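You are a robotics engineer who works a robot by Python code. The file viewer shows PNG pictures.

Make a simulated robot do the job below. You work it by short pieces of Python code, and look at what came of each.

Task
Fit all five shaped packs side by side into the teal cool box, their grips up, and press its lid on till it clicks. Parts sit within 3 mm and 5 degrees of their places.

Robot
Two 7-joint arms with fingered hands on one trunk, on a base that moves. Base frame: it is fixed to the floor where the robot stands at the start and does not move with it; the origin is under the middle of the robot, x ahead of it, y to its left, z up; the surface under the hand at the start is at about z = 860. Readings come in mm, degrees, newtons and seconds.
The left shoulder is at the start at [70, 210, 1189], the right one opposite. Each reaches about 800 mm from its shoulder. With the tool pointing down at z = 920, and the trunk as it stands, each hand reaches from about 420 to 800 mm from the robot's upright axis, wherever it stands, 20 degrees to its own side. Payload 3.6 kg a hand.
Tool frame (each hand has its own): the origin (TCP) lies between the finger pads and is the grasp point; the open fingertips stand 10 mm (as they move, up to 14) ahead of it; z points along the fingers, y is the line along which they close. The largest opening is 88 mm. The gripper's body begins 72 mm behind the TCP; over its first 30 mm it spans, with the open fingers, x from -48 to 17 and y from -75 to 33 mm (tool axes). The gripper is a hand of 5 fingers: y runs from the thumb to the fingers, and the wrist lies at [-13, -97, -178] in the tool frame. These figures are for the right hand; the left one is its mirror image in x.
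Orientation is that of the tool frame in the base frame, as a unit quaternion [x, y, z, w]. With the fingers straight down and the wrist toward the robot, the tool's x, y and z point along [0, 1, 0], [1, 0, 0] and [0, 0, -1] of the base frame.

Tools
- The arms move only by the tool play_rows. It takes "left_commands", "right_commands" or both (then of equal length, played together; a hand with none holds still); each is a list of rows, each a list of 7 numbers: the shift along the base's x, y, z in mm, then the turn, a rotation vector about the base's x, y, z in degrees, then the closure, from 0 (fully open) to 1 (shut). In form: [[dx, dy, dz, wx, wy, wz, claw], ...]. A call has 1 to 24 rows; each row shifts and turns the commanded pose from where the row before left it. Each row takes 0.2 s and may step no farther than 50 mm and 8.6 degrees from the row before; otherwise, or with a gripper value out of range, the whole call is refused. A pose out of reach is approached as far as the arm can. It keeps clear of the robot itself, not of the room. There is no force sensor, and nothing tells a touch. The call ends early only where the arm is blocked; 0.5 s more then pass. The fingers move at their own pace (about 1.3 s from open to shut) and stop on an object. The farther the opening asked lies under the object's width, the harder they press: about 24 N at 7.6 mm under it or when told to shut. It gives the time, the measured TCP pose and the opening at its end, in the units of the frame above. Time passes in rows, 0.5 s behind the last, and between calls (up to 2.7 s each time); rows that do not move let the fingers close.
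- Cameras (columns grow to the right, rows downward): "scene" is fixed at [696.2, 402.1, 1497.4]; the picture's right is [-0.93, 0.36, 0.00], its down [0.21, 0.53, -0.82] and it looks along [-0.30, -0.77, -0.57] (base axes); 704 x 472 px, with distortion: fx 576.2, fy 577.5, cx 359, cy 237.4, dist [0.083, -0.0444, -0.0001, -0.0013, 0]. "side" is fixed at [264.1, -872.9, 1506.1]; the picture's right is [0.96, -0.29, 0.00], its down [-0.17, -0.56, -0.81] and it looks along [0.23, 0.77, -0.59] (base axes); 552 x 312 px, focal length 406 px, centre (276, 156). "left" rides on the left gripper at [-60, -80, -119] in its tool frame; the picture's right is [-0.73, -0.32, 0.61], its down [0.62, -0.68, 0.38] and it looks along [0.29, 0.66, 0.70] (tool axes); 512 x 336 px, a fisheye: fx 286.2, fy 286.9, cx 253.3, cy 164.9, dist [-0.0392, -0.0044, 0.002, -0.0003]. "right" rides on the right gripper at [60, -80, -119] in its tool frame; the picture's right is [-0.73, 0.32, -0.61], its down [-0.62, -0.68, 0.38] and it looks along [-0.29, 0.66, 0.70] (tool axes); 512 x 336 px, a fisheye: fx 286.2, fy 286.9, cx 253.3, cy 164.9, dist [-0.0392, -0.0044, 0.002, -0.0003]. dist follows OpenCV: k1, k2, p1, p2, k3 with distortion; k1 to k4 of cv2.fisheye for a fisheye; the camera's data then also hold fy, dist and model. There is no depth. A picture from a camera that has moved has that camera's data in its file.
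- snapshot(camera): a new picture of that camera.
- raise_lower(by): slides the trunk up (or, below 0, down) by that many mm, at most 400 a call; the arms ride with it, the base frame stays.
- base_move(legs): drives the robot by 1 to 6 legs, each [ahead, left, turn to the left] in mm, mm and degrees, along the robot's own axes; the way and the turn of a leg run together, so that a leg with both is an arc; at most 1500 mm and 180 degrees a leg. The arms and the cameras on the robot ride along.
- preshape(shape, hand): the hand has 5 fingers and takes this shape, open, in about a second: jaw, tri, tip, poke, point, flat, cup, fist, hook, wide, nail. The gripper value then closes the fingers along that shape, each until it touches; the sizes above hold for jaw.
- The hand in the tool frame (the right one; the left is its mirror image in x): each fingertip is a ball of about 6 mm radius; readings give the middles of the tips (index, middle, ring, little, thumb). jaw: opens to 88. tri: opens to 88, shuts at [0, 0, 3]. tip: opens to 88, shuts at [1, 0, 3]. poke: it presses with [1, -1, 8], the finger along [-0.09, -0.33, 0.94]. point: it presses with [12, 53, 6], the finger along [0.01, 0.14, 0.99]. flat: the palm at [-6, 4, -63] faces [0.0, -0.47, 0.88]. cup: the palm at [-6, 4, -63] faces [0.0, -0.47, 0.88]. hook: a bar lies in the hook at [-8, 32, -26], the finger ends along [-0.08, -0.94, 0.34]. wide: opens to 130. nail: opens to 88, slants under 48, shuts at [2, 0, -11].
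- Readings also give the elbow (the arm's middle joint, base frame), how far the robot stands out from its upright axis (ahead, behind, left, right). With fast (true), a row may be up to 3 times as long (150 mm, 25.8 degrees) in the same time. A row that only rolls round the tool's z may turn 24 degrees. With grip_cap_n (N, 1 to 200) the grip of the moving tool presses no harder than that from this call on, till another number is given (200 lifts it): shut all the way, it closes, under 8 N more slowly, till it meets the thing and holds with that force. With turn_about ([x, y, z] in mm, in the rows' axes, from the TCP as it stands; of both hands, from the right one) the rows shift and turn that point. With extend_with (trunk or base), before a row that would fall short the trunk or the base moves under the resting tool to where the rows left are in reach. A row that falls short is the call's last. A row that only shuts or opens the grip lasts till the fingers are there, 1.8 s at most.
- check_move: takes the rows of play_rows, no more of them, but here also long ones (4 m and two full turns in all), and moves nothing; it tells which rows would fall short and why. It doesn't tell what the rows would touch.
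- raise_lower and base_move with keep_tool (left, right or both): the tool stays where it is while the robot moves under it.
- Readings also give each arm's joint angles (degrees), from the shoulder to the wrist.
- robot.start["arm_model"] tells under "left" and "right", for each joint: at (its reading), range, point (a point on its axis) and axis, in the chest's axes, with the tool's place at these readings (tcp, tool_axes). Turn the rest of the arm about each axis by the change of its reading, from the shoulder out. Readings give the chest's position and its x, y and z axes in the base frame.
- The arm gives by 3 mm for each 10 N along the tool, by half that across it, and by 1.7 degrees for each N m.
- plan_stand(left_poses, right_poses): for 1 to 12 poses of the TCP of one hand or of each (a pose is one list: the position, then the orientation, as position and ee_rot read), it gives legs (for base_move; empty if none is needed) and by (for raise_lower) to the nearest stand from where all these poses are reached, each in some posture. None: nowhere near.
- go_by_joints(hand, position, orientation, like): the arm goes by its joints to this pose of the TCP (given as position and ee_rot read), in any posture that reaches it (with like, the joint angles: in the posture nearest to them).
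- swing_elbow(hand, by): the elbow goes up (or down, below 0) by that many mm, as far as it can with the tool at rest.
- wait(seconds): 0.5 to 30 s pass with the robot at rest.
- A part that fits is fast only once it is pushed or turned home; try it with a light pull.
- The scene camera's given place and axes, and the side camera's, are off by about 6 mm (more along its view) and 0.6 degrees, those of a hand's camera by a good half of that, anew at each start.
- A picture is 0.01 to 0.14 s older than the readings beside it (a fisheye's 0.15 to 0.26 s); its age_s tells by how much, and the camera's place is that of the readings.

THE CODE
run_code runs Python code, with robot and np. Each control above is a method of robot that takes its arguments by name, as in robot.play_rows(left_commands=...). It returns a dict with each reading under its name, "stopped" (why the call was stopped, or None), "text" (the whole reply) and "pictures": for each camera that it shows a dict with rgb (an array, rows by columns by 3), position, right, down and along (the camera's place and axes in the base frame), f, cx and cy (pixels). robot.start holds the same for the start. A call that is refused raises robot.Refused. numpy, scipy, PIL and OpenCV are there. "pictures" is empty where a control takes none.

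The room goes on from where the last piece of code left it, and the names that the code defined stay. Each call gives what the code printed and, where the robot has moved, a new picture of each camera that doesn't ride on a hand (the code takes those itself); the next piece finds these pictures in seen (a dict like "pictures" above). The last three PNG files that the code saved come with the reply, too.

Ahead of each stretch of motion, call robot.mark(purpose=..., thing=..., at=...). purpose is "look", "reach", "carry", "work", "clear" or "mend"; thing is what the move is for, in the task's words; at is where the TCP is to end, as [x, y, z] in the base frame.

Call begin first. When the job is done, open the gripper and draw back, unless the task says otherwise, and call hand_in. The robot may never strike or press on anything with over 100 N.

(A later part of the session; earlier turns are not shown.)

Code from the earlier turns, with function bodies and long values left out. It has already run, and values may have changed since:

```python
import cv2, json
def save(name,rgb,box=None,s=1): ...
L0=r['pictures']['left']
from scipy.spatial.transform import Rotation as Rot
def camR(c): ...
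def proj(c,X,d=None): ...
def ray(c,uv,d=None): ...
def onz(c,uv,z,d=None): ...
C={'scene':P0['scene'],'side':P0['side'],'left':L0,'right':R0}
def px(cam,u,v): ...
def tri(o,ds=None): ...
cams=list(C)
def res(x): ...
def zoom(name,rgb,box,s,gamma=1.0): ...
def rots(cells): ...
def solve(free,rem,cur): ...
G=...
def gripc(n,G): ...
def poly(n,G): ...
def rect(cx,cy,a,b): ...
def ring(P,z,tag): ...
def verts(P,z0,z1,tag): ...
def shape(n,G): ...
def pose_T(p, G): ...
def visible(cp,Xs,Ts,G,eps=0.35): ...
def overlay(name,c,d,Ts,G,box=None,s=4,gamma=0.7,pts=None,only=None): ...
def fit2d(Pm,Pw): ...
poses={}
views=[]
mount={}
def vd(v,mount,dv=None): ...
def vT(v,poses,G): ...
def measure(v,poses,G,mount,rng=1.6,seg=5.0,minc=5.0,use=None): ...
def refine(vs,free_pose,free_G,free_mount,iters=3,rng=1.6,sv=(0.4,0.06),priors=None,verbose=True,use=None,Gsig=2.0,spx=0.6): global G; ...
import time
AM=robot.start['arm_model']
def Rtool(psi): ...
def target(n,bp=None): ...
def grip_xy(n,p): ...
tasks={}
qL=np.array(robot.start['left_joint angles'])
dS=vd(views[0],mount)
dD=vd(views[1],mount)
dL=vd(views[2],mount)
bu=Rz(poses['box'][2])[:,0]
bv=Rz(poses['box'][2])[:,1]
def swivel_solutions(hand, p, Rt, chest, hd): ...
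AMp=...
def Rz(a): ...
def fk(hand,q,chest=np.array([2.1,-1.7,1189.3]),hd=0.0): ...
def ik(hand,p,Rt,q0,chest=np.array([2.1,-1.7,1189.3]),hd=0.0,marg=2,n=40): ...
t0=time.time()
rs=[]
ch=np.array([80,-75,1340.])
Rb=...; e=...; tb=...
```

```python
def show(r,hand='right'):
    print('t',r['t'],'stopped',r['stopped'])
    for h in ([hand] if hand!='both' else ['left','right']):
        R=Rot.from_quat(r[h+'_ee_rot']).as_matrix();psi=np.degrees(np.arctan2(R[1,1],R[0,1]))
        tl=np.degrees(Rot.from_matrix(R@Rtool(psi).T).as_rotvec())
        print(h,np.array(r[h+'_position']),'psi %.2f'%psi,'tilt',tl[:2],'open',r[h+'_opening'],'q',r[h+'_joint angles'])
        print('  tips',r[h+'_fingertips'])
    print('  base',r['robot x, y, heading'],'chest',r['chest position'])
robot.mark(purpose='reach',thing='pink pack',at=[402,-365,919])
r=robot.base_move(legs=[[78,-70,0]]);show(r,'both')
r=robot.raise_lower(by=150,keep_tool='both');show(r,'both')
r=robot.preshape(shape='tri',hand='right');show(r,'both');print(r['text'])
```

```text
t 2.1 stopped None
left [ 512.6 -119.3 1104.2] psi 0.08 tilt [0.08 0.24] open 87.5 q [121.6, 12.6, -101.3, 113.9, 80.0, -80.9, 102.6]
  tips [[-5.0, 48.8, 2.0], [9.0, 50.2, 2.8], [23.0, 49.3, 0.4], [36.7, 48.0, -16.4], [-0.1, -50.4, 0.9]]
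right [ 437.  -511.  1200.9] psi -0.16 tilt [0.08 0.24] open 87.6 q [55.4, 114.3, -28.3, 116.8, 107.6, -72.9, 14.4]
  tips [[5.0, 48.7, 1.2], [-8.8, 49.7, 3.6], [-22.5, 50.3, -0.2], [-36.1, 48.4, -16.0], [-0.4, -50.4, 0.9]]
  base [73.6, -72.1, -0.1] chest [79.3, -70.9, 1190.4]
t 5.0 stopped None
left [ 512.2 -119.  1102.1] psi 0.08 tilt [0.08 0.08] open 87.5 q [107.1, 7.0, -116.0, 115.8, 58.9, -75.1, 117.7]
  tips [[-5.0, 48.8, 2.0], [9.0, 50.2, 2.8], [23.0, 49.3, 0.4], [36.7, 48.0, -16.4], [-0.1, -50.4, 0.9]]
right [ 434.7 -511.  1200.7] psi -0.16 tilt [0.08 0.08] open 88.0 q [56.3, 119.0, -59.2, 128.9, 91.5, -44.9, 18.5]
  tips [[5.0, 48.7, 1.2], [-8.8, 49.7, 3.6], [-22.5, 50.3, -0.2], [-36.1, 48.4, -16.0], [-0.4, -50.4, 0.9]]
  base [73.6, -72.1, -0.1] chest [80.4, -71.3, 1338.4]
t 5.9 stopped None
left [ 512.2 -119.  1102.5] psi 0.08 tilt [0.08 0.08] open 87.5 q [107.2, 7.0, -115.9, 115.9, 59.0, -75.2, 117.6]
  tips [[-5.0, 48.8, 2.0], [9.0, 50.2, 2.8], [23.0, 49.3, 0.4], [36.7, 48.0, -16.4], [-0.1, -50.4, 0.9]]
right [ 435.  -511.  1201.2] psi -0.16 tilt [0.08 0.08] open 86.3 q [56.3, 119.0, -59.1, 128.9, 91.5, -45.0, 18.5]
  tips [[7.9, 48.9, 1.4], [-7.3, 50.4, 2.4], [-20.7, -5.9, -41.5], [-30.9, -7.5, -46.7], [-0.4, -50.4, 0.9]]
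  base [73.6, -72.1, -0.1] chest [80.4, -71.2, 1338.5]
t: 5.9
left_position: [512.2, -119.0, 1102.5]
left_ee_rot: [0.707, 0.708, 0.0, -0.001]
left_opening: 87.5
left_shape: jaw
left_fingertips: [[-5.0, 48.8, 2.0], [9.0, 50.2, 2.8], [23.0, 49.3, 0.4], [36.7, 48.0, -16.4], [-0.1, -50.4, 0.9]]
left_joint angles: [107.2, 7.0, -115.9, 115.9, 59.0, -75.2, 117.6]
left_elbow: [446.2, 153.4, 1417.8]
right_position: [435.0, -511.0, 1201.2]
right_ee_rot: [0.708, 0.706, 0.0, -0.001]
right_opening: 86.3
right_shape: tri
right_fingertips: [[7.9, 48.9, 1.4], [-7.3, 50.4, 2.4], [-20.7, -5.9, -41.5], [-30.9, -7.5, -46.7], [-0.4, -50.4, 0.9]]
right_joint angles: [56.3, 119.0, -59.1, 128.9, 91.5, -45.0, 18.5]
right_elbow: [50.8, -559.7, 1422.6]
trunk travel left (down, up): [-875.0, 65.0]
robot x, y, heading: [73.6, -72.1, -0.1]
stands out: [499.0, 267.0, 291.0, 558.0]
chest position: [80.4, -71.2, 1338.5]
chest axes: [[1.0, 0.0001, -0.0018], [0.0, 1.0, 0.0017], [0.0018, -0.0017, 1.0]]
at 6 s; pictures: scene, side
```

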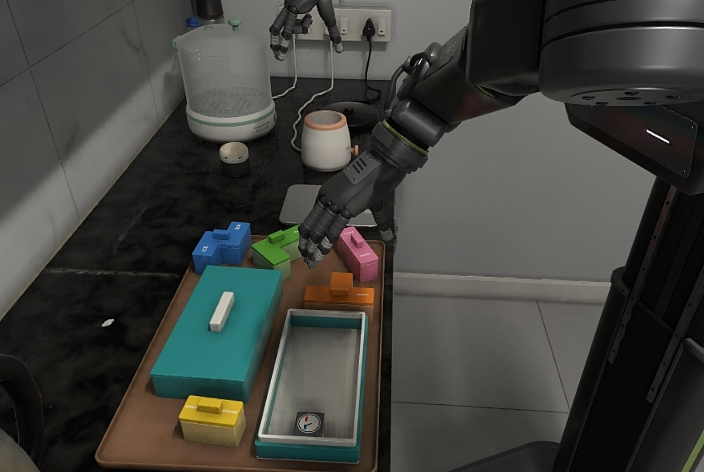

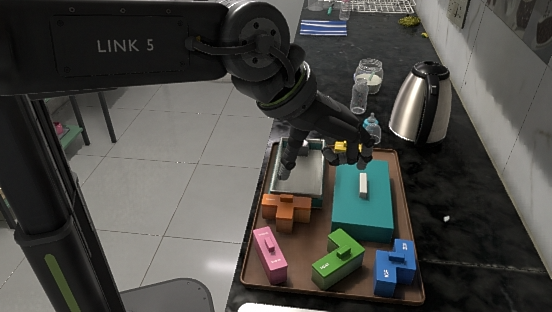

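```python
from scipy.interpolate import PchipInterpolator
last=r
def cur(hand): return np.array(last[hand+'_position'],float),Rot.from_quat(last[hand+'_ee_rot']).as_matrix()
def psi_of(R): return np.degrees(np.arctan2(R[1,1],R[0,1]))
def snap(cam): 
    return robot.snapshot(camera=cam)['pictures'][cam]
def Rof(v): return Rot.from_rotvec(np.radians([v[1],v[2],0])).as_matrix()@Rtool(v[0])
def vof(R):
    ps=psi_of(R)
    for _ in range(4):
        w=np.degrees(Rot.from_matrix(R@Rtool(ps).T).as_rotvec());ps+=w[2]
    return np.array([ps,w[0],w[1]])
def path_rows(start,wps,claw0,n=None,vmax=40,wmax=8.0,ease=True):
    # start/wps: [x,y,z,psi,tiltx,tilty,claw]
    W=np.array([list(start)+[claw0]]+[list(w) for w in wps],float)
    seg=np.maximum(np.linalg.norm(np.diff(W[:,:3],axis=0),axis=1)/vmax,np.linalg.norm(np.diff(W[:,3:6],axis=0),axis=1)/wmax)+1e-3
    s=np.r_[0,np.cumsum(seg)];f=PchipInterpolator(s,W,axis=0)
    ss=np.linspace(0,s[-1],600);D=f(ss)
    c=np.r_[0,np.cumsum(np.maximum(np.linalg.norm(np.diff(D[:,:3],axis=0),axis=1)/vmax,np.linalg.norm(np.diff(D[:,3:6],axis=0),axis=1)/wmax)+1e-9)]
    if n is None: n=max(2,int(np.ceil(c[-1]+(1.2 if ease else 0))))
    w=np.ones(n)
    if ease and n>=3: w[0]=0.5;w[-1]=0.35
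    if ease and n>=6: w[-2]=0.8
    u=np.r_[0,np.cumsum(w)]/w.sum()*c[-1]
    Q=f(np.interp(u,c,ss));rows=[]
    for a,b in zip(Q[:-1],Q[1:]):
        rows.append([*(b[:3]-a[:3]),*np.degrees(Rot.from_matrix(Rof(b[3:6])@Rof(a[3:6]).T).as_rotvec()),float(np.clip(b[6],0,1))])
    return [[round(float(x),3) for x in r_] for r_ in rows]
def state(hand):
    p,R=cur(hand);return np.r_[p,vof(R)]
L1=snap('left');R1=snap('right')
pk=poses['pink']
rowsR=path_rows(state('right'),[[410,-385,1030,2.5,0,0,0.55],[pk[0],pk[1],960,pk[2]+90,0,0,0.66]],0.0,n=11)
# left: tilt a little so that it rests with its camera toward the box
ty=Rz(-40)[:2,:2]@np.array([0,-14.])
rowsL=path_rows(state('left'),[[460,200,1120,-40,ty[0],ty[1],0]],0.0,n=11)
print(np.array(rowsR));print(np.array(rowsL))
print(robot.check_move(left_commands=rowsL,right_commands=rowsR)['text'])
save('l.png',L1['rgb'],None,2);save('r.png',R1['rgb'],None,2)
```

```text
[[ -1.69  11.34  -9.68  -0.01  -0.01   0.2    0.05]
 [ -3.4   21.69 -20.45  -0.02  -0.02   0.39   0.14]
 [ -3.43  20.27 -21.85  -0.01  -0.02   0.38   0.22]
 [ -3.46  18.73 -23.18  -0.01  -0.01   0.38   0.3 ]
 [ -3.48  17.07 -24.43  -0.01  -0.01   0.37   0.38]
 [ -3.5   15.28 -25.58  -0.01  -0.01   0.36   0.44]
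 [ -3.53  13.37 -26.62  -0.01  -0.01   0.35   0.51]
 [ -3.53  11.33 -27.55  -0.    -0.     0.34   0.57]
 [ -3.36   8.97 -28.43   0.     0.     0.3    0.61]
 [ -2.6    5.62 -23.19   0.     0.     0.23   0.65]
 [ -1.13   2.06 -10.24   0.     0.     0.1    0.66]]
[[-2.71 16.53  0.91 -0.46 -0.56 -2.08  0.  ]
 [-5.41 33.06  1.81 -0.86 -1.18 -4.15  0.  ]
 [-5.41 33.06  1.81 -0.78 -1.25 -4.15  0.  ]
 [-5.41 33.06  1.81 -0.7  -1.32 -4.14  0.  ]
 [-5.41 33.06  1.81 -0.62 -1.39 -4.13  0.  ]
 [-5.41 33.06  1.81 -0.54 -1.45 -4.12  0.  ]
 [-5.41 33.06  1.81 -0.46 -1.52 -4.11  0.  ]
 [-5.41 33.06  1.81 -0.38 -1.59 -4.09  0.  ]
 [-5.41 33.06  1.81 -0.3  -1.66 -4.07  0.  ]
 [-4.33 26.45  1.45 -0.18 -1.37 -3.24  0.  ]
 [-1.89 11.57  0.64 -0.07 -0.61 -1.41  0.  ]]
left hand would fall short: row 7, 8 (row 7: joint 4 at its end (1 is at the shoulder); short by 34.0 mm and 4.0 degrees; another posture of the arm reaches the last pose; with extend_with the robot looks for a place from which the rows are in reach)
right hand would fall short: row 6 (row 6: joint 4 at its end (1 is at the shoulder); short by 10.0 mm and 0.0 degrees; another posture of the arm reaches the last pose; with extend_with the robot looks for a place from which the rows are in reach)
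left fingertips at the last pose, as now bent (base frame): [[493.0, 166.0, 1132.0], [503.0, 176.0, 1131.0], [512.0, 188.0, 1134.0], [516.0, 201.0, 1149.0], [423.0, 232.0, 1109.0]]
right fingertips at the last pose, as now bent (base frame): [[451.0, -354.0, 960.0], [452.0, -368.0, 959.0], [397.0, -385.0, 1003.0], [395.0, -395.0, 1009.0], [352.0, -367.0, 961.0]]
at 6 s; pictures: scene, side, l.png, r.png
```

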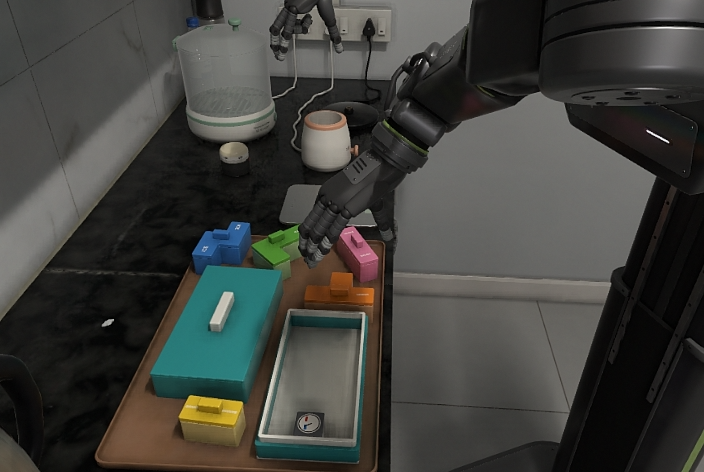

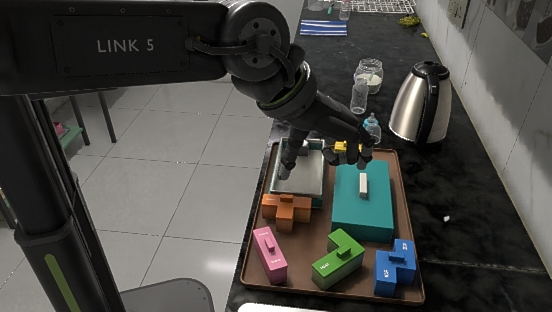

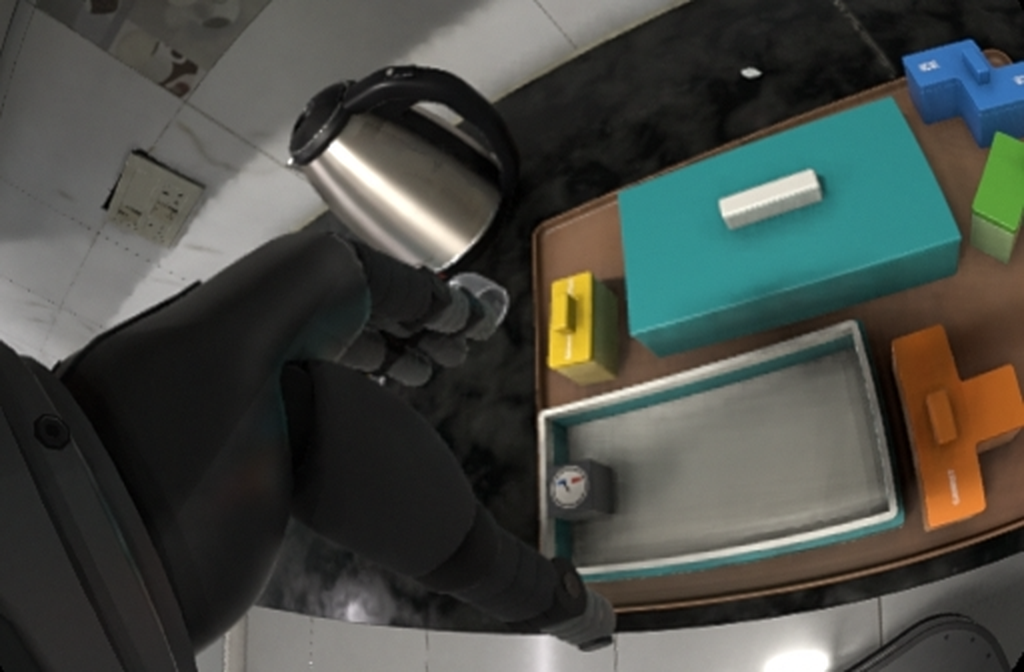

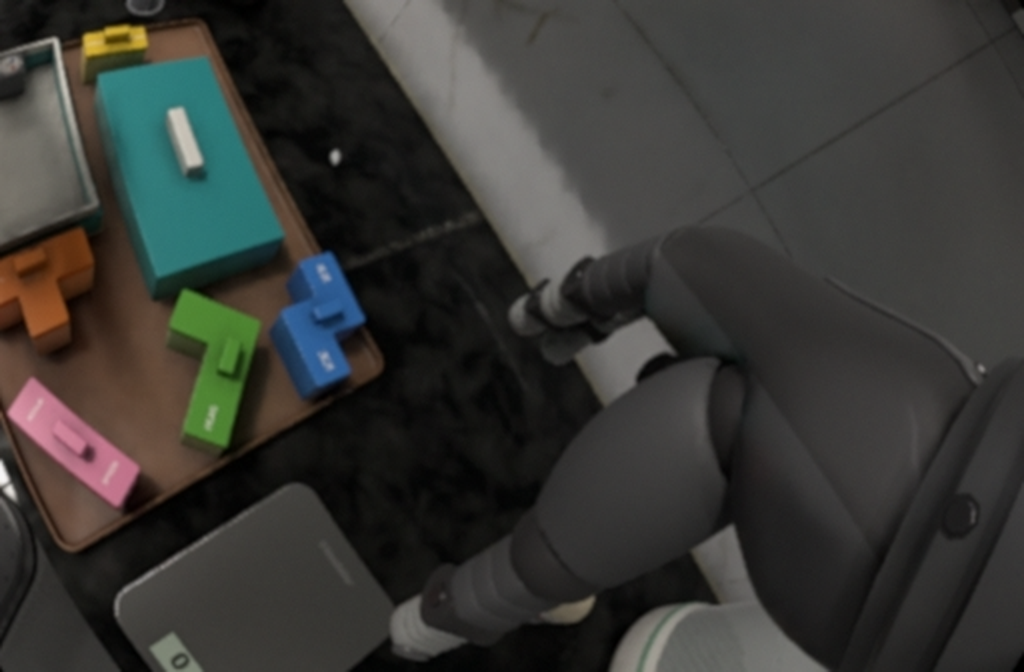

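```python
rowsR=path_rows(state('right'),[[428,-450,1060,1.5,0,0,0.45],[406,-374,985,3,0,0,0.64],[pk[0],pk[1],955,pk[2]+90,0,0,0.66]],0.0,n=12)
print(robot.check_move(right_commands=rowsR)['text'])
for wp in ([[540,40,1085,-15,-3,-4,0],[510,230,1080,-38,-7,-9,0]],[[550,40,1085,-12,-3,-4,0],[520,240,1090,-36,-7,-9,0]],[[540,40,1075,-15,-3,-4,0],[490,220,1065,-40,-8,-10,0]]):
    rowsL=path_rows(state('left'),wp,0.0,n=12)
    print(robot.check_move(left_commands=rowsL)['text'])
    Rt=Rof(wp[-1][3:6]);c=dict(L0);c['position']=np.array(wp[-1][:3])+Rt@[-60,-80,-119]
    for k in('right','down','along'): c[k]=Rt@Rtool(0).T@L0[k]
    print(proj(c,np.c_[rect(0,0,58,112),np.full(4,38)]@Rb.T+tb).round(0).tolist())
```

```text
every row is in reach
right fingertips at the last pose, as now bent (base frame): [[451.0, -354.0, 955.0], [452.0, -368.0, 954.0], [397.0, -385.0, 998.0], [395.0, -395.0, 1004.0], [352.0, -367.0, 955.0]]
every row is in reach
left fingertips at the last pose, as now bent (base frame): [[545.0, 197.0, 1090.0], [554.0, 207.0, 1089.0], [562.0, 219.0, 1092.0], [566.0, 232.0, 1107.0], [471.0, 261.0, 1071.0]]
[[465.0, 15.0], [415.0, 8.0], [352.0, 85.0], [405.0, 105.0]]
every row is in reach
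left fingertips at the last pose, as now bent (base frame): [[556.0, 208.0, 1100.0], [565.0, 219.0, 1099.0], [573.0, 231.0, 1102.0], [576.0, 244.0, 1117.0], [480.0, 269.0, 1081.0]]
[[479.0, 18.0], [429.0, 9.0], [367.0, 83.0], [420.0, 105.0]]
every row is in reach
left fingertips at the last pose, as now bent (base frame): [[523.0, 186.0, 1076.0], [533.0, 196.0, 1075.0], [542.0, 207.0, 1078.0], [546.0, 221.0, 1094.0], [452.0, 252.0, 1055.0]]
[[448.0, 14.0], [399.0, 11.0], [334.0, 91.0], [385.0, 108.0]]
at 6 s; pictures: scene, side
```

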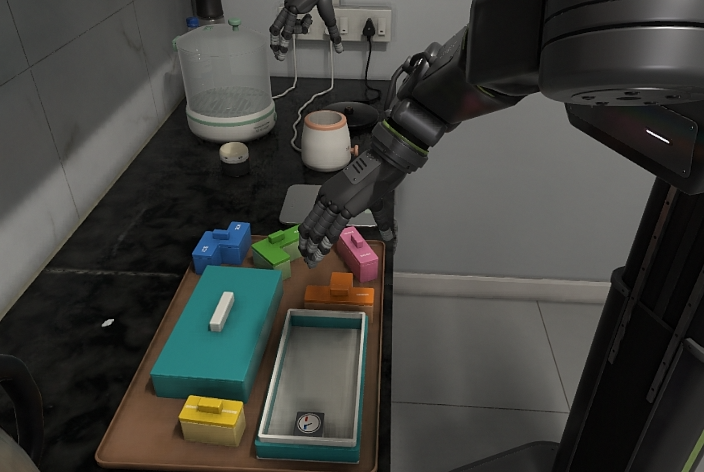

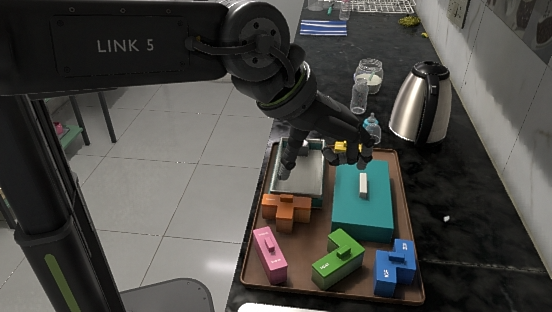

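```python
rowsL=path_rows(state('left'),[[540,40,1078,-17,-3,-5,0],[495,215,1072,-43,-9,-12,0]],0.0,n=12)
def play(**kw):
    global last
    last=robot.play_rows(**kw);show(last,'both' if 'left_commands' in kw else 'right');return last
robot.mark(purpose='reach',thing='pink pack',at=[402,-365,955])
play(left_commands=rowsL,right_commands=rowsR)
claw=0.66
```

```text
t 9.7 stopped None
left [ 491.6  215.2 1073.6] psi -43.25 tilt [ -8.86 -11.97] open 87.5 q [105.7, 93.7, -129.7, 125.5, 90.5, -20.3, -21.3]
  tips [[-5.0, 48.8, 2.0], [9.0, 50.2, 2.8], [23.0, 49.3, 0.4], [36.7, 48.0, -16.4], [-0.1, -50.4, 0.9]]
right [ 401.7 -365.   955.6] psi 3.16 tilt [0.16 0.  ] open 28.8 q [46.7, 86.8, -99.7, 135.9, 0.1, -47.0, 88.0]
  tips [[8.1, 20.2, 3.2], [-7.9, 21.1, 3.3], [-21.7, -6.4, -45.4], [-31.2, -7.1, -51.1], [0.0, -21.9, 3.2]]
  base [73.6, -72.1, -0.1] chest [78.9, -68.7, 1339.9]
at 10 s; pictures: scene, side
```

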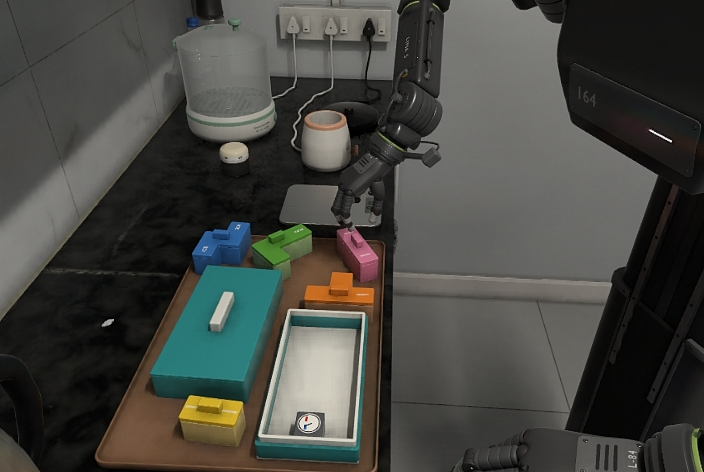

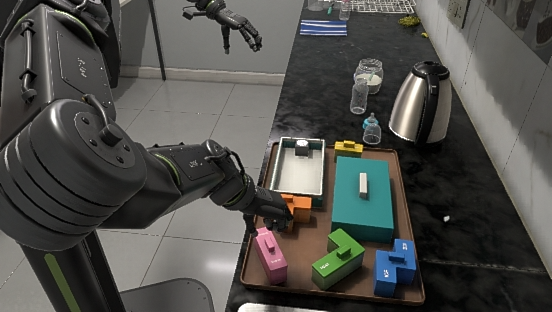

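```python
L2=snap('left');R2=snap('right');S2=snap('scene');D2=snap('side')
def mkview(cam,c,objs=None,mask=None,skip=()):
    return dict(cam=cam,c=c,objs=dict(objs or OBJ),mask=mask,dv=np.zeros(6),skip=skip)
OBJ={n:n for n in poses}
def ov(name,v,box=None,s=3,**k): overlay(name,v['c'],vd(v,mount),vT(v,poses,G),G,box,s,**k)
def tips_world(r,hand='right'):
    R=Rot.from_quat(r[hand+'_ee_rot']).as_matrix();return np.array(r[hand+'_position'])+np.array(r[hand+'_fingertips'])@R.T
vR2=mkview('right',R2);vL2=mkview('left',L2)
ov('r.png',vR2,pts=proj(R2,tips_world(last),vd(vR2,mount)));ov('l.png',vL2)
print({k:v for k,v in R2.items() if k!='rgb'})
```

```text
{'position': array([ 318.1, -310.9, 1076.4]), 'right': array([ 0.36, -0.71,  0.6 ]), 'down': array([-0.65, -0.66, -0.38]), 'along': array([ 0.67, -0.25, -0.7 ]), 'f': 286.2, 'cx': 253.3, 'cy': 164.9, 'fy': 286.9, 'dist': array([-0.04, -0.  ,  0.  , -0.  ]), 'model': 'fisheye', 'age_s': 0.218}
at 10 s; pictures: r.png, l.png
```

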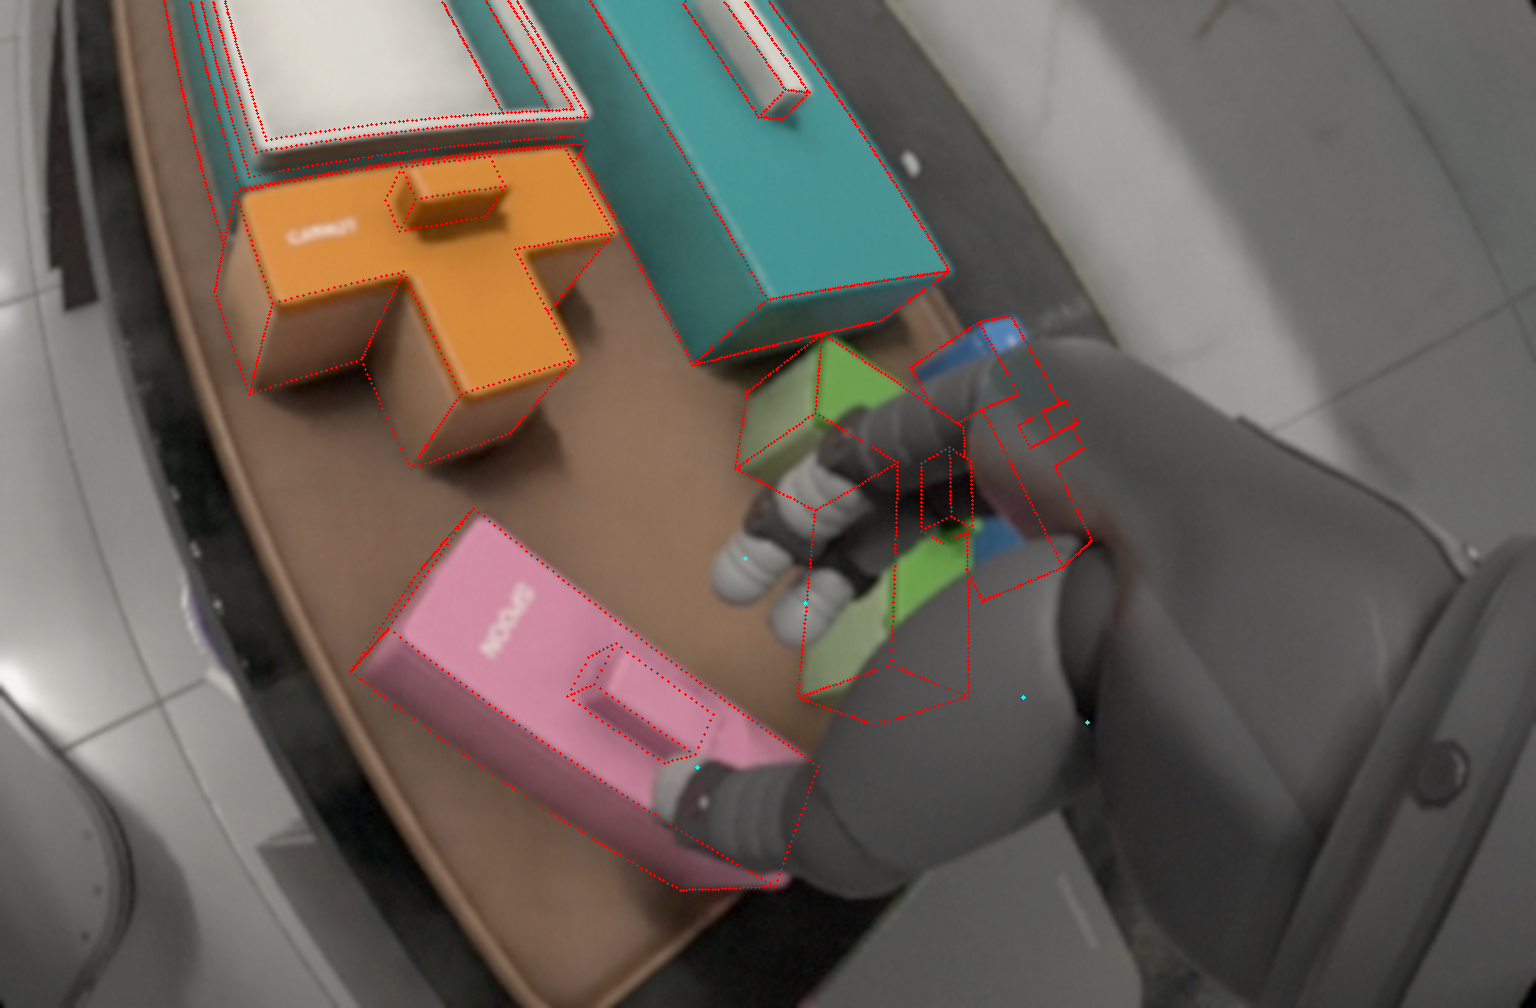

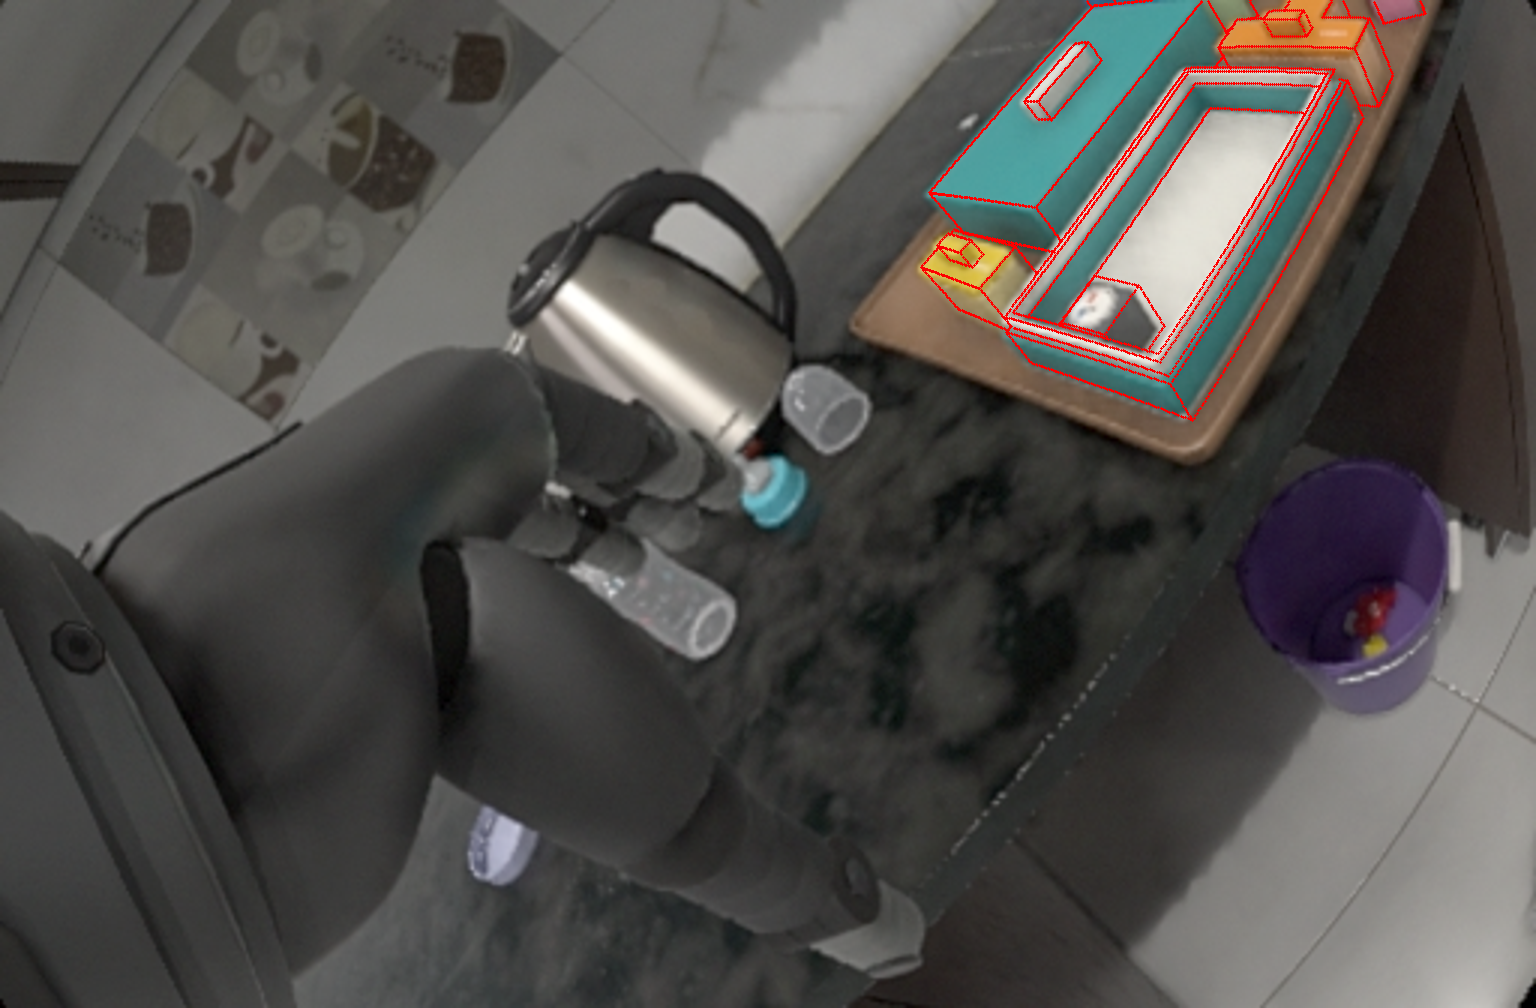

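```python
def pmask(polys,shape=(336,512),s=3.0,grow=3):
    m=np.zeros(shape,np.uint8)
    for P in polys: cv2.fillPoly(m,[np.round(np.array(P)/s).astype(np.int32)],1)
    return cv2.dilate(m,np.ones((2*grow+1,2*grow+1),np.uint8))
bodyR=[(1536,540),(1460,540),(1240,410),(1080,335),(1010,338),(975,365),(890,395),(820,440),(770,490),(740,530),(710,570),(725,605),(775,600),(770,630),(800,650),(840,625),(885,575),(985,510),(1030,535),(960,572),(880,635),(815,760),(700,755),(660,770),(650,810),(690,850),(800,880),(850,902),(900,885),(1060,810),(1140,950),(1160,1008),(1536,1008)]
maskR28=pmask([bodyR])
maskRopen=pmask([[(1536,540),(1460,540),(1240,410),(1080,335),(1010,338),(870,395),(800,430),(765,470),(780,510),(820,550),(900,585),(810,750),(770,810),(640,865),(585,920),(590,975),(640,995),(900,900),(1060,810),(1160,1008),(1536,1008)]])
maskL=pmask([[(0,500),(100,550),(300,420),(450,345),(520,350),(660,400),(750,470),(740,515),(650,580),(610,590),(720,750),(870,850),(930,930),(900,985),(640,880),(440,790),(300,1008),(0,1008)]])
views[2]['mask']=maskL;views[3]['mask']=maskRopen
vR2['mask']=maskR28;vL2['mask']=maskL
vR1=mkview('right',R1,mask=maskRopen);vL1=mkview('left',L1,mask=maskL)
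m=np.zeros((312,552),np.uint8); cv2.fillPoly(m,[np.array([(0,100),(240,150),(295,200),(292,232),(240,225),(0,250)])],1)
vD2=mkview('side',D2,mask=m)
views+= [vR1,vL1,vR2,vL2,vD2]
t0=time.time()
refine([vR2,vL2,vR1,vL1],[],[],[],iters=2,rng=3.8,sv=(3,0.3))
print([v['dv'] for v in (vR2,vL2,vR1,vL1)])
sd=refine(views,list(poses),list(G),cams,iters=2,rng=1.5,sv=(0.5,0.08))
print(time.time()-t0);print({k:round(float(v),2) for k,v in G.items()});print(poses);print(mount);print(sd[:21]);print([v['dv'] for v in views])
ov('r.png',vR2,(50,0,380,310),4.5,pts=proj(R2,tips_world(last),vd(vR2,mount)))
```

```text
n/med err [('right', 482, 0.34), ('left', 337, 0.34), ('right', 372, 0.24), ('left', 640, 0.19)]
[array([ 0.21,  1.85, -0.52, -0.04,  0.11,  0.02]), array([-2.66, -0.63,  1.27,  0.08,  0.07, -0.15]), array([ 0.06, -0.72,  1.55, -0.15,  0.  ,  0.03]), array([-1.11, -1.4 , -0.45, -0.01, -0.14,  0.03])]
n/med err [('scene', 623, 0.19), ('side', 237, 0.13), ('left', 616, 0.15), ('right', 445, 0.21), ('right', 327, 0.2), ('left', 605, 0.15), ('right', 430, 0.23), ('left', 343, 0.22), ('side', 221, 0.14)]
80.11670780181885
{'pitch': 35.86, 'gap': 0.62, 'H': 42.62, 'gl': 26.68, 'gw': 10.79, 'gh': 12.88, 'bi_u': 54.51, 'bi_v': 108.31, 'rim': 4.27, 'wall': 8.0, 'bH': 37.82, 'ledge': 27.96, 'floor': 6.39, 'th': 37.13, 'thw': 16.68, 'lu': 62.46, 'lv': 116.09, 'lH': 43.47, 'hl': 34.39, 'hw': 7.64, 'hh': 17.28, 'g_green_x': 10.76, 'g_green_y': 0.32, 'g_orange_y': 0.14, 'z0': 866.7}
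{'lid': array([ 653.73, -261.5 ,  -26.78]), 'box': array([ 551.99, -123.67,  -24.2 ]), 'orange': array([ 476.97, -250.43,  -24.22]), 'pink': array([ 404.57, -365.94,  -86.66]), 'green': array([ 522.75, -426.95,   19.51]), 'blue': array([ 620.77, -463.26,  -28.11]), 'yellow': array([ 696.21, -100.35,  -29.53])}
{'scene': array([-2.25, -1.25,  2.2 , -0.32,  0.15, -0.54]), 'side': array([-0.64, -0.21, -3.9 ,  0.13,  0.14,  0.07]), 'left': array([ 0.7 , -3.27,  0.03, -0.05,  0.34, -0.  ]), 'right': array([-1.33, -3.84,  4.44, -0.09, -0.08, -0.  ])}
[0.99 1.03 0.12 0.95 0.98 0.11 1.01 1.05 0.16 1.1  1.16 0.16 1.11 1.16 0.22 1.15 1.19 0.27 0.97 1.   0.36]
[array([0., 0., 0., 0., 0., 0.]), array([0., 0., 0., 0., 0., 0.]), array([ 0.23,  0.48,  0.07,  0.03, -0.  ,  0.04]), array([ 0.19, -0.02, -0.18,  0.03,  0.  , -0.02]), array([-0.14, -0.69,  0.41, -0.08, -0.05, -0.02]), array([-0.15, -0.17, -0.05, -0.02, -0.01,  0.02]), array([ 0.17,  0.82, -0.35,  0.05,  0.07,  0.03]), array([-0.29, -0.34,  0.02,  0.01,  0.04, -0.08]), array([0., 0., 0., 0., 0., 0.])]
at 10 s; pictures: r.png
```

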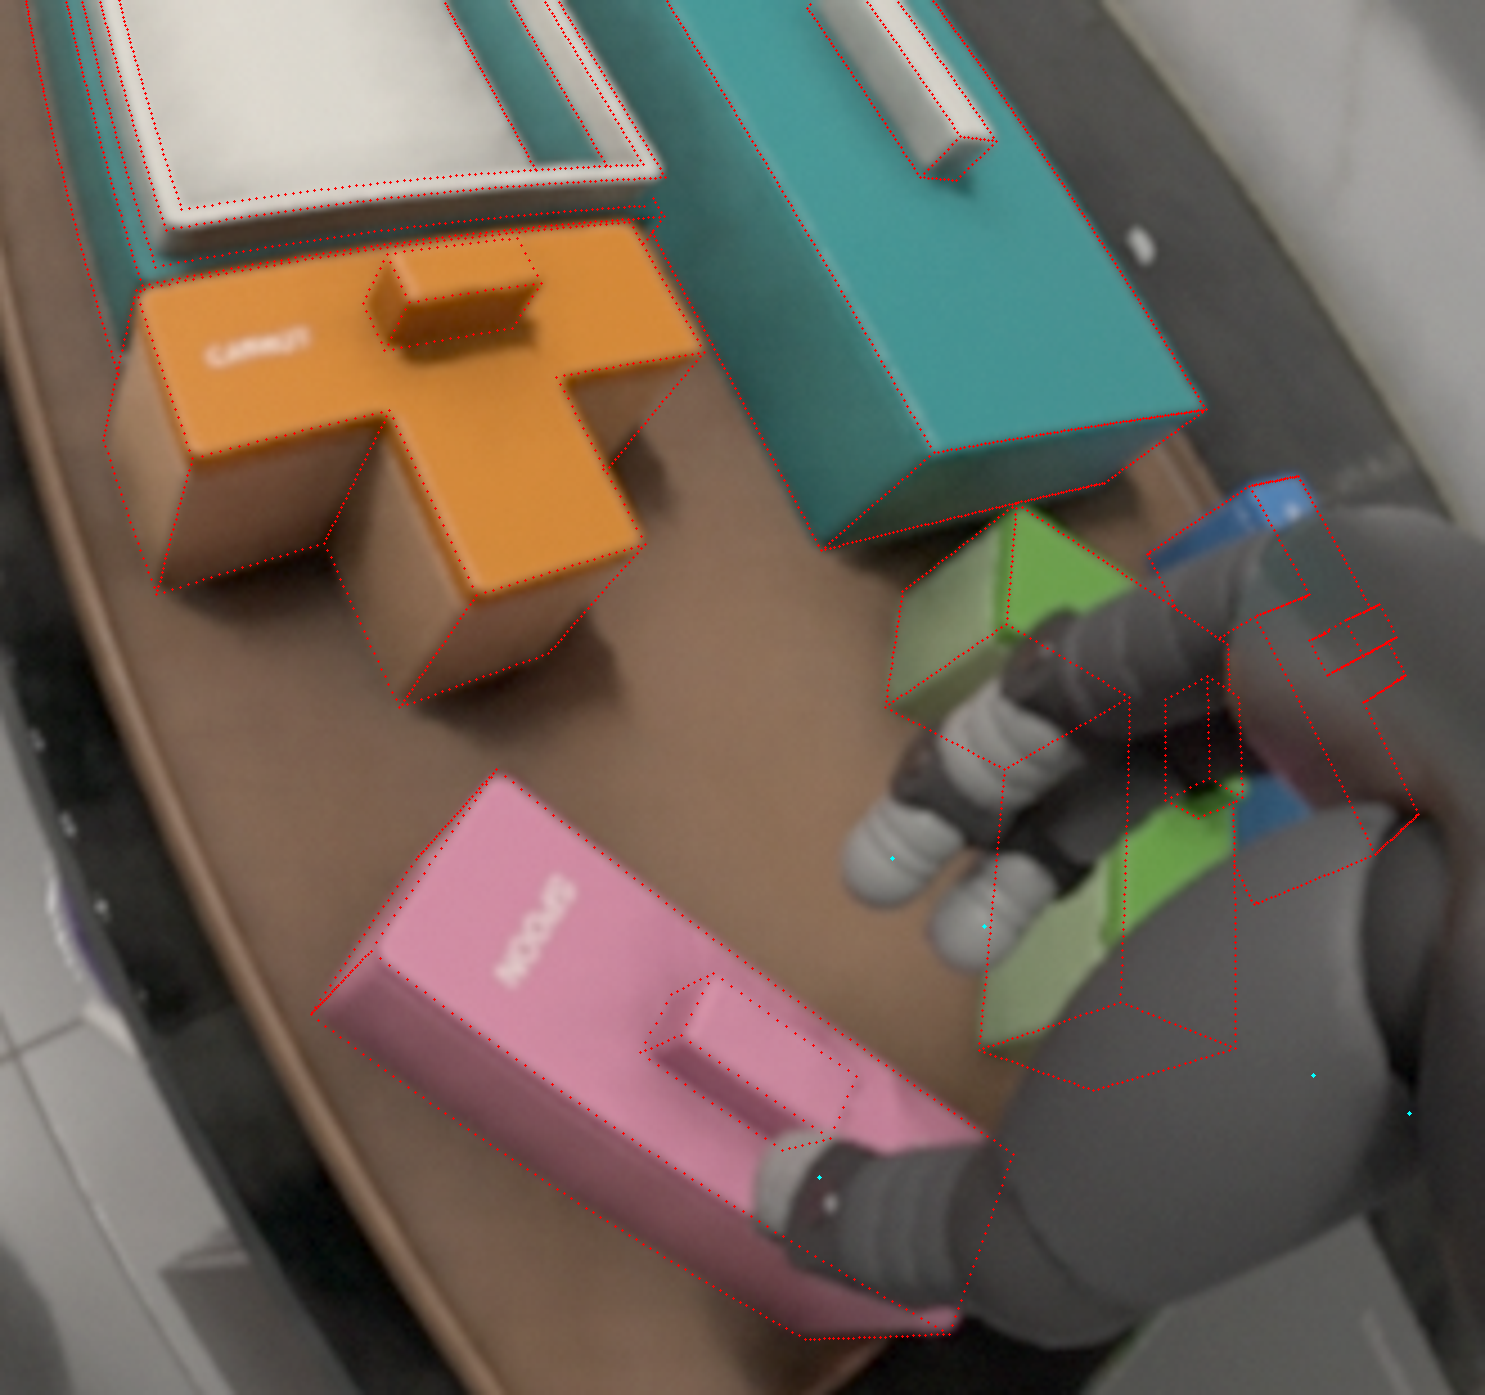

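```python
pk=poses['pink']
robot.mark(purpose='reach',thing='pink pack',at=[405,-366,920])
rows=path_rows(state('right'),[[pk[0]+0.4,pk[1]-0.2,936,pk[2]+90,0,0,0.68],[pk[0]+0.4,pk[1]-0.2,920,pk[2]+90,0,0,0.72]],0.66,n=4)
rows+=[[0,0,0,0,0,0,0.72],[0,0,0,0,0,0,1.0]]
play(right_commands=rows)
R3=snap('right');v=mkview('right',R3,mask=maskR28)
ov('r.png',v,(50,0,380,336),4,pts=proj(R3,tips_world(last),vd(v,mount)))
```

```text
t 12.8 stopped None
right [ 404.5 -366.   922.6] psi 3.65 tilt [0.08 0.08] open 6.4 q [43.6, 82.2, -100.5, 129.6, -5.3, -45.2, 92.2]
  tips [[6.0, 9.3, 4.0], [-8.8, 6.1, 1.9], [-21.0, -6.2, -51.5], [-30.3, -6.8, -57.8], [1.7, -10.6, 2.0]]
  base [73.6, -72.1, -0.1] chest [79.0, -68.7, 1340.0]
at 13 s; pictures: scene, side, r.png
```

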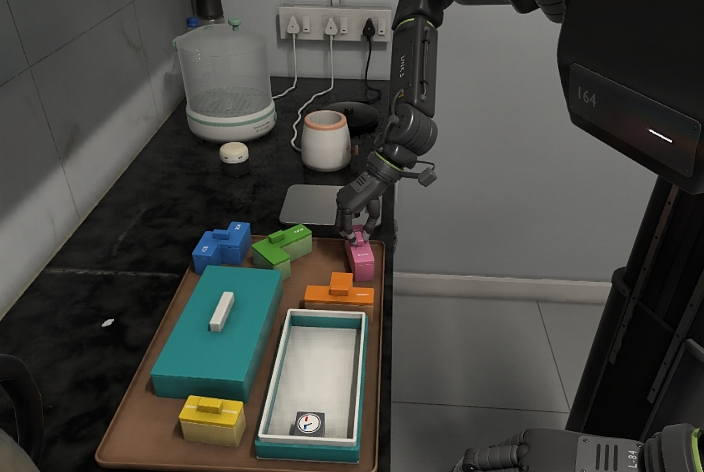

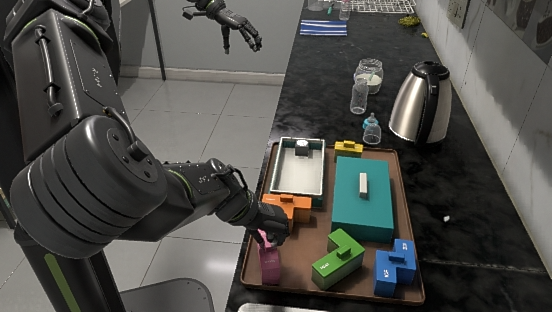

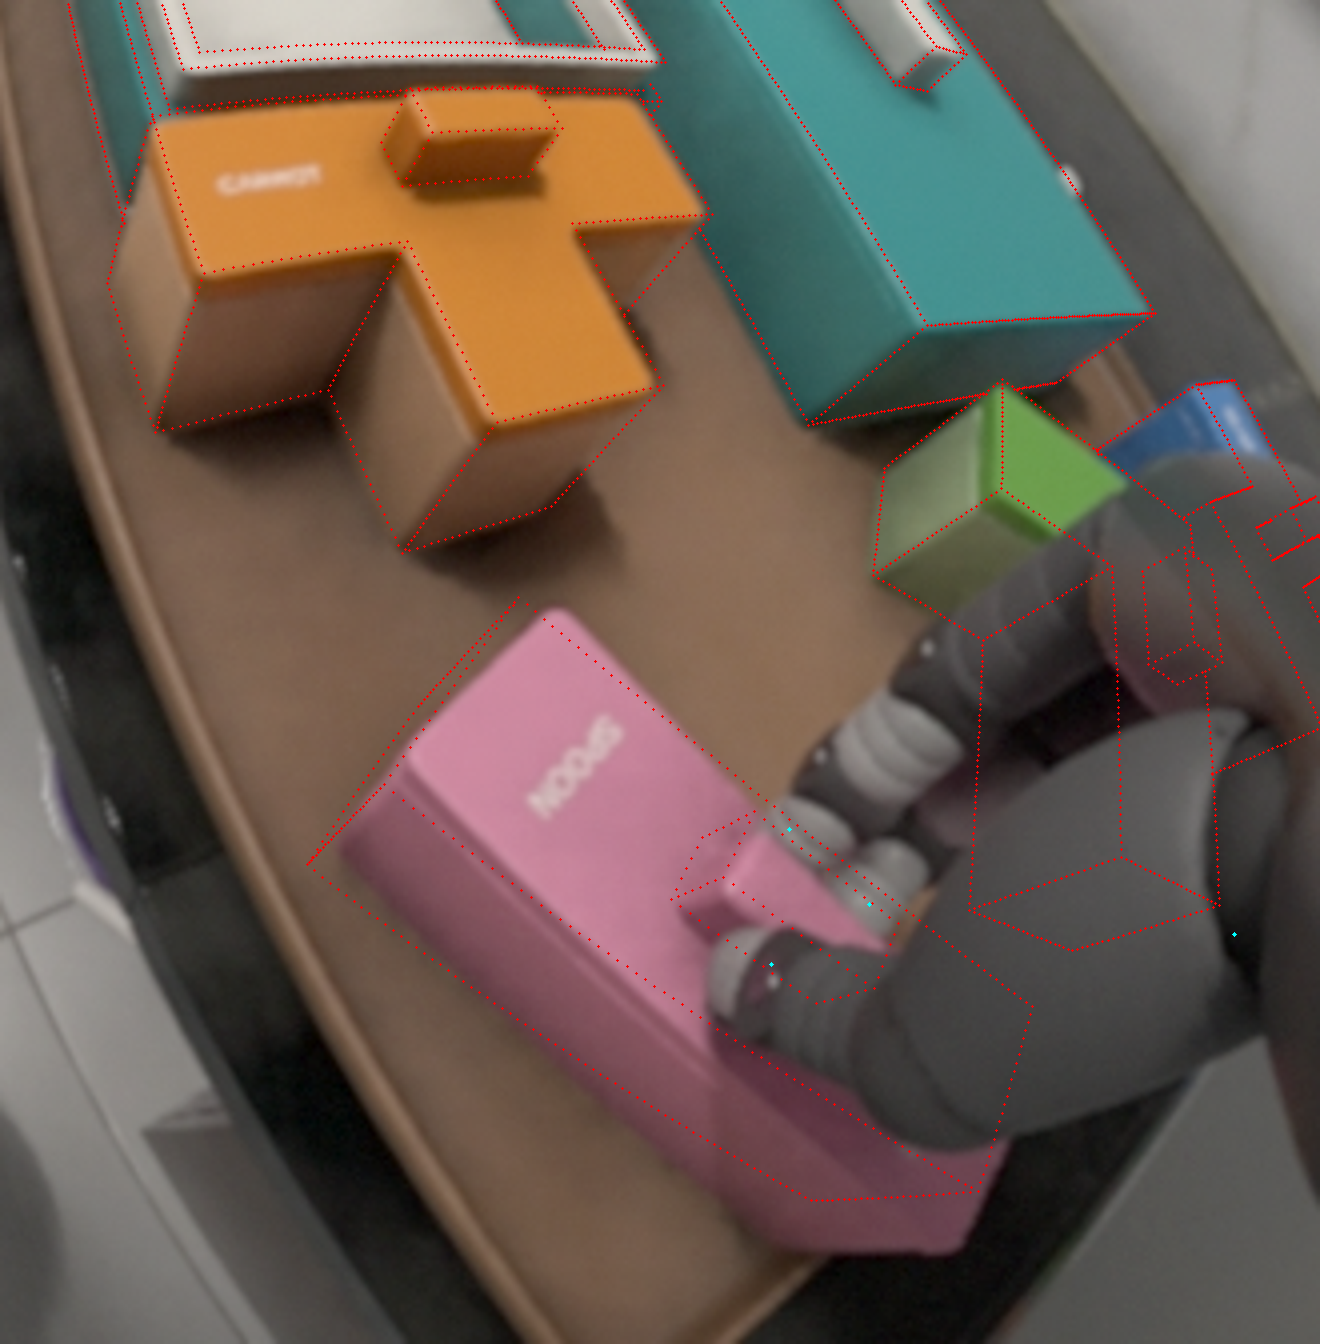

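```python
bodyRc=[(1536,540),(1460,540),(1240,410),(1080,335),(1010,338),(975,375),(840,470),(770,540),(740,590),(720,620),(810,700),(740,695),(700,692),(678,720),(685,770),(790,820),(850,865),(900,855),(1060,810),(1140,950),(1160,1008),(1536,1008)]
maskRc=pmask([bodyRc])
def hand_mask(cam,c,r,hand='right',d=None):
    # rough mask of the hand and forearm in a fixed camera
    R=Rot.from_quat(r[hand+'_ee_rot']).as_matrix();p=np.array(r[hand+'_position']);tp=np.array(r[hand+'_fingertips']);sx=1 if hand=='right' else -1
    caps=[(tp[0],[8,38,-35],10),(tp[1],[-8,38,-35],10),(tp[4],[0,-32,-35],11),([0,-32,-35],[-5,-35,-80],17),([8,38,-35],[5,20,-75],13),([-8,38,-35],[-12,20,-75],13),(tp[2],[-25,15,-70],14),(tp[3],[-35,10,-75],14),([-13,5,-75],[-13,-50,-120],40),([-13,-50,-120],[-13,-97,-178],48),([20,-80,-119],[62,-82,-121],22)]
    segs=[(p+R@(np.array(a,float)*[1,1,1]),p+R@np.array(b,float),rr) for a,b,rr in caps]
    segs.append((p+R@[-13*sx,-97,-178],np.array(r[hand+'_elbow']),62))
    m=np.zeros(c['rgb'].shape[:2],np.uint8);cp=np.array(c['position']);al=camR(c)[2]
    for a,b,rr in segs:
        for X_ in np.linspace(a,b,14):
            if (X_-cp)@al<50: continue
            uv=proj(c,X_,d)[0]
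            if np.abs(uv).max()<3000: cv2.circle(m,(int(round(uv[0])),int(round(uv[1]))),int(np.ceil(rr*c['f']/np.linalg.norm(X_-cp)))+1,1,-1)
    return m
def capture(objs=None,which=('right','scene','side','left'),rmask=None):
    out=[]
    for cam in which:
        c=snap(cam);v=mkview(cam,c,objs)
        if cam=='right': v['mask']=maskRc if rmask is None else rmask
        else:
            v['mask']=hand_mask(cam,c,last,'right',vd(v,mount))
            if cam=='left': v['mask']|=maskL
        out.append(v)
    return out
poses['pink_h']=np.r_[poses['pink']+[-1,0,-10],0,0,0]
O=dict(OBJ);O['pink']='pink_h'
V=capture(O)
refine([V[0],V[3]],[],[],[],iters=1,rng=2.5,sv=(1.0,0.15),use=['box','orange','lid','green','yellow'])
for rg in (3.8,3.0,1.5): sd=refine(V,['pink_h'],[],[],iters=2,rng=rg,sv=None,use=['pink']);print(poses['pink_h'],sd)
ov('r.png',V[0],(50,100,380,336),4,pts=proj(V[0]['c'],tips_world(last),vd(V[0],mount)))
ov('s.png',V[1],(310,180,400,295),9);ov('d.png',V[2],(235,200,310,300),9)
```

```text
n/med err [('right', 279, 0.31), ('left', 360, 0.26)]
n/med err [('right', 93, 0.38), ('scene', 24, 0.36), ('side', 20, 0.86), ('left', 2, 1.12)]
[ 403.35 -370.16  -96.11    0.75   -3.08   -1.68] [0.36 0.27 0.22 0.26 0.39 0.43]
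n/med err [('right', 88, 0.35), ('scene', 24, 0.34), ('side', 17, 0.73), ('left', 2, 1.11)]
[ 403.26 -370.14  -96.13    0.77   -3.04   -1.54] [0.36 0.27 0.22 0.26 0.39 0.43]
n/med err [('right', 78, 0.29), ('scene', 23, 0.28), ('side', 15, 0.65), ('left', 2, 1.05)]
[ 403.1  -370.03  -96.05    0.81   -2.89   -1.38] [0.34 0.26 0.22 0.26 0.38 0.41]
at 13 s; pictures: r.png, s.png, d.png
```

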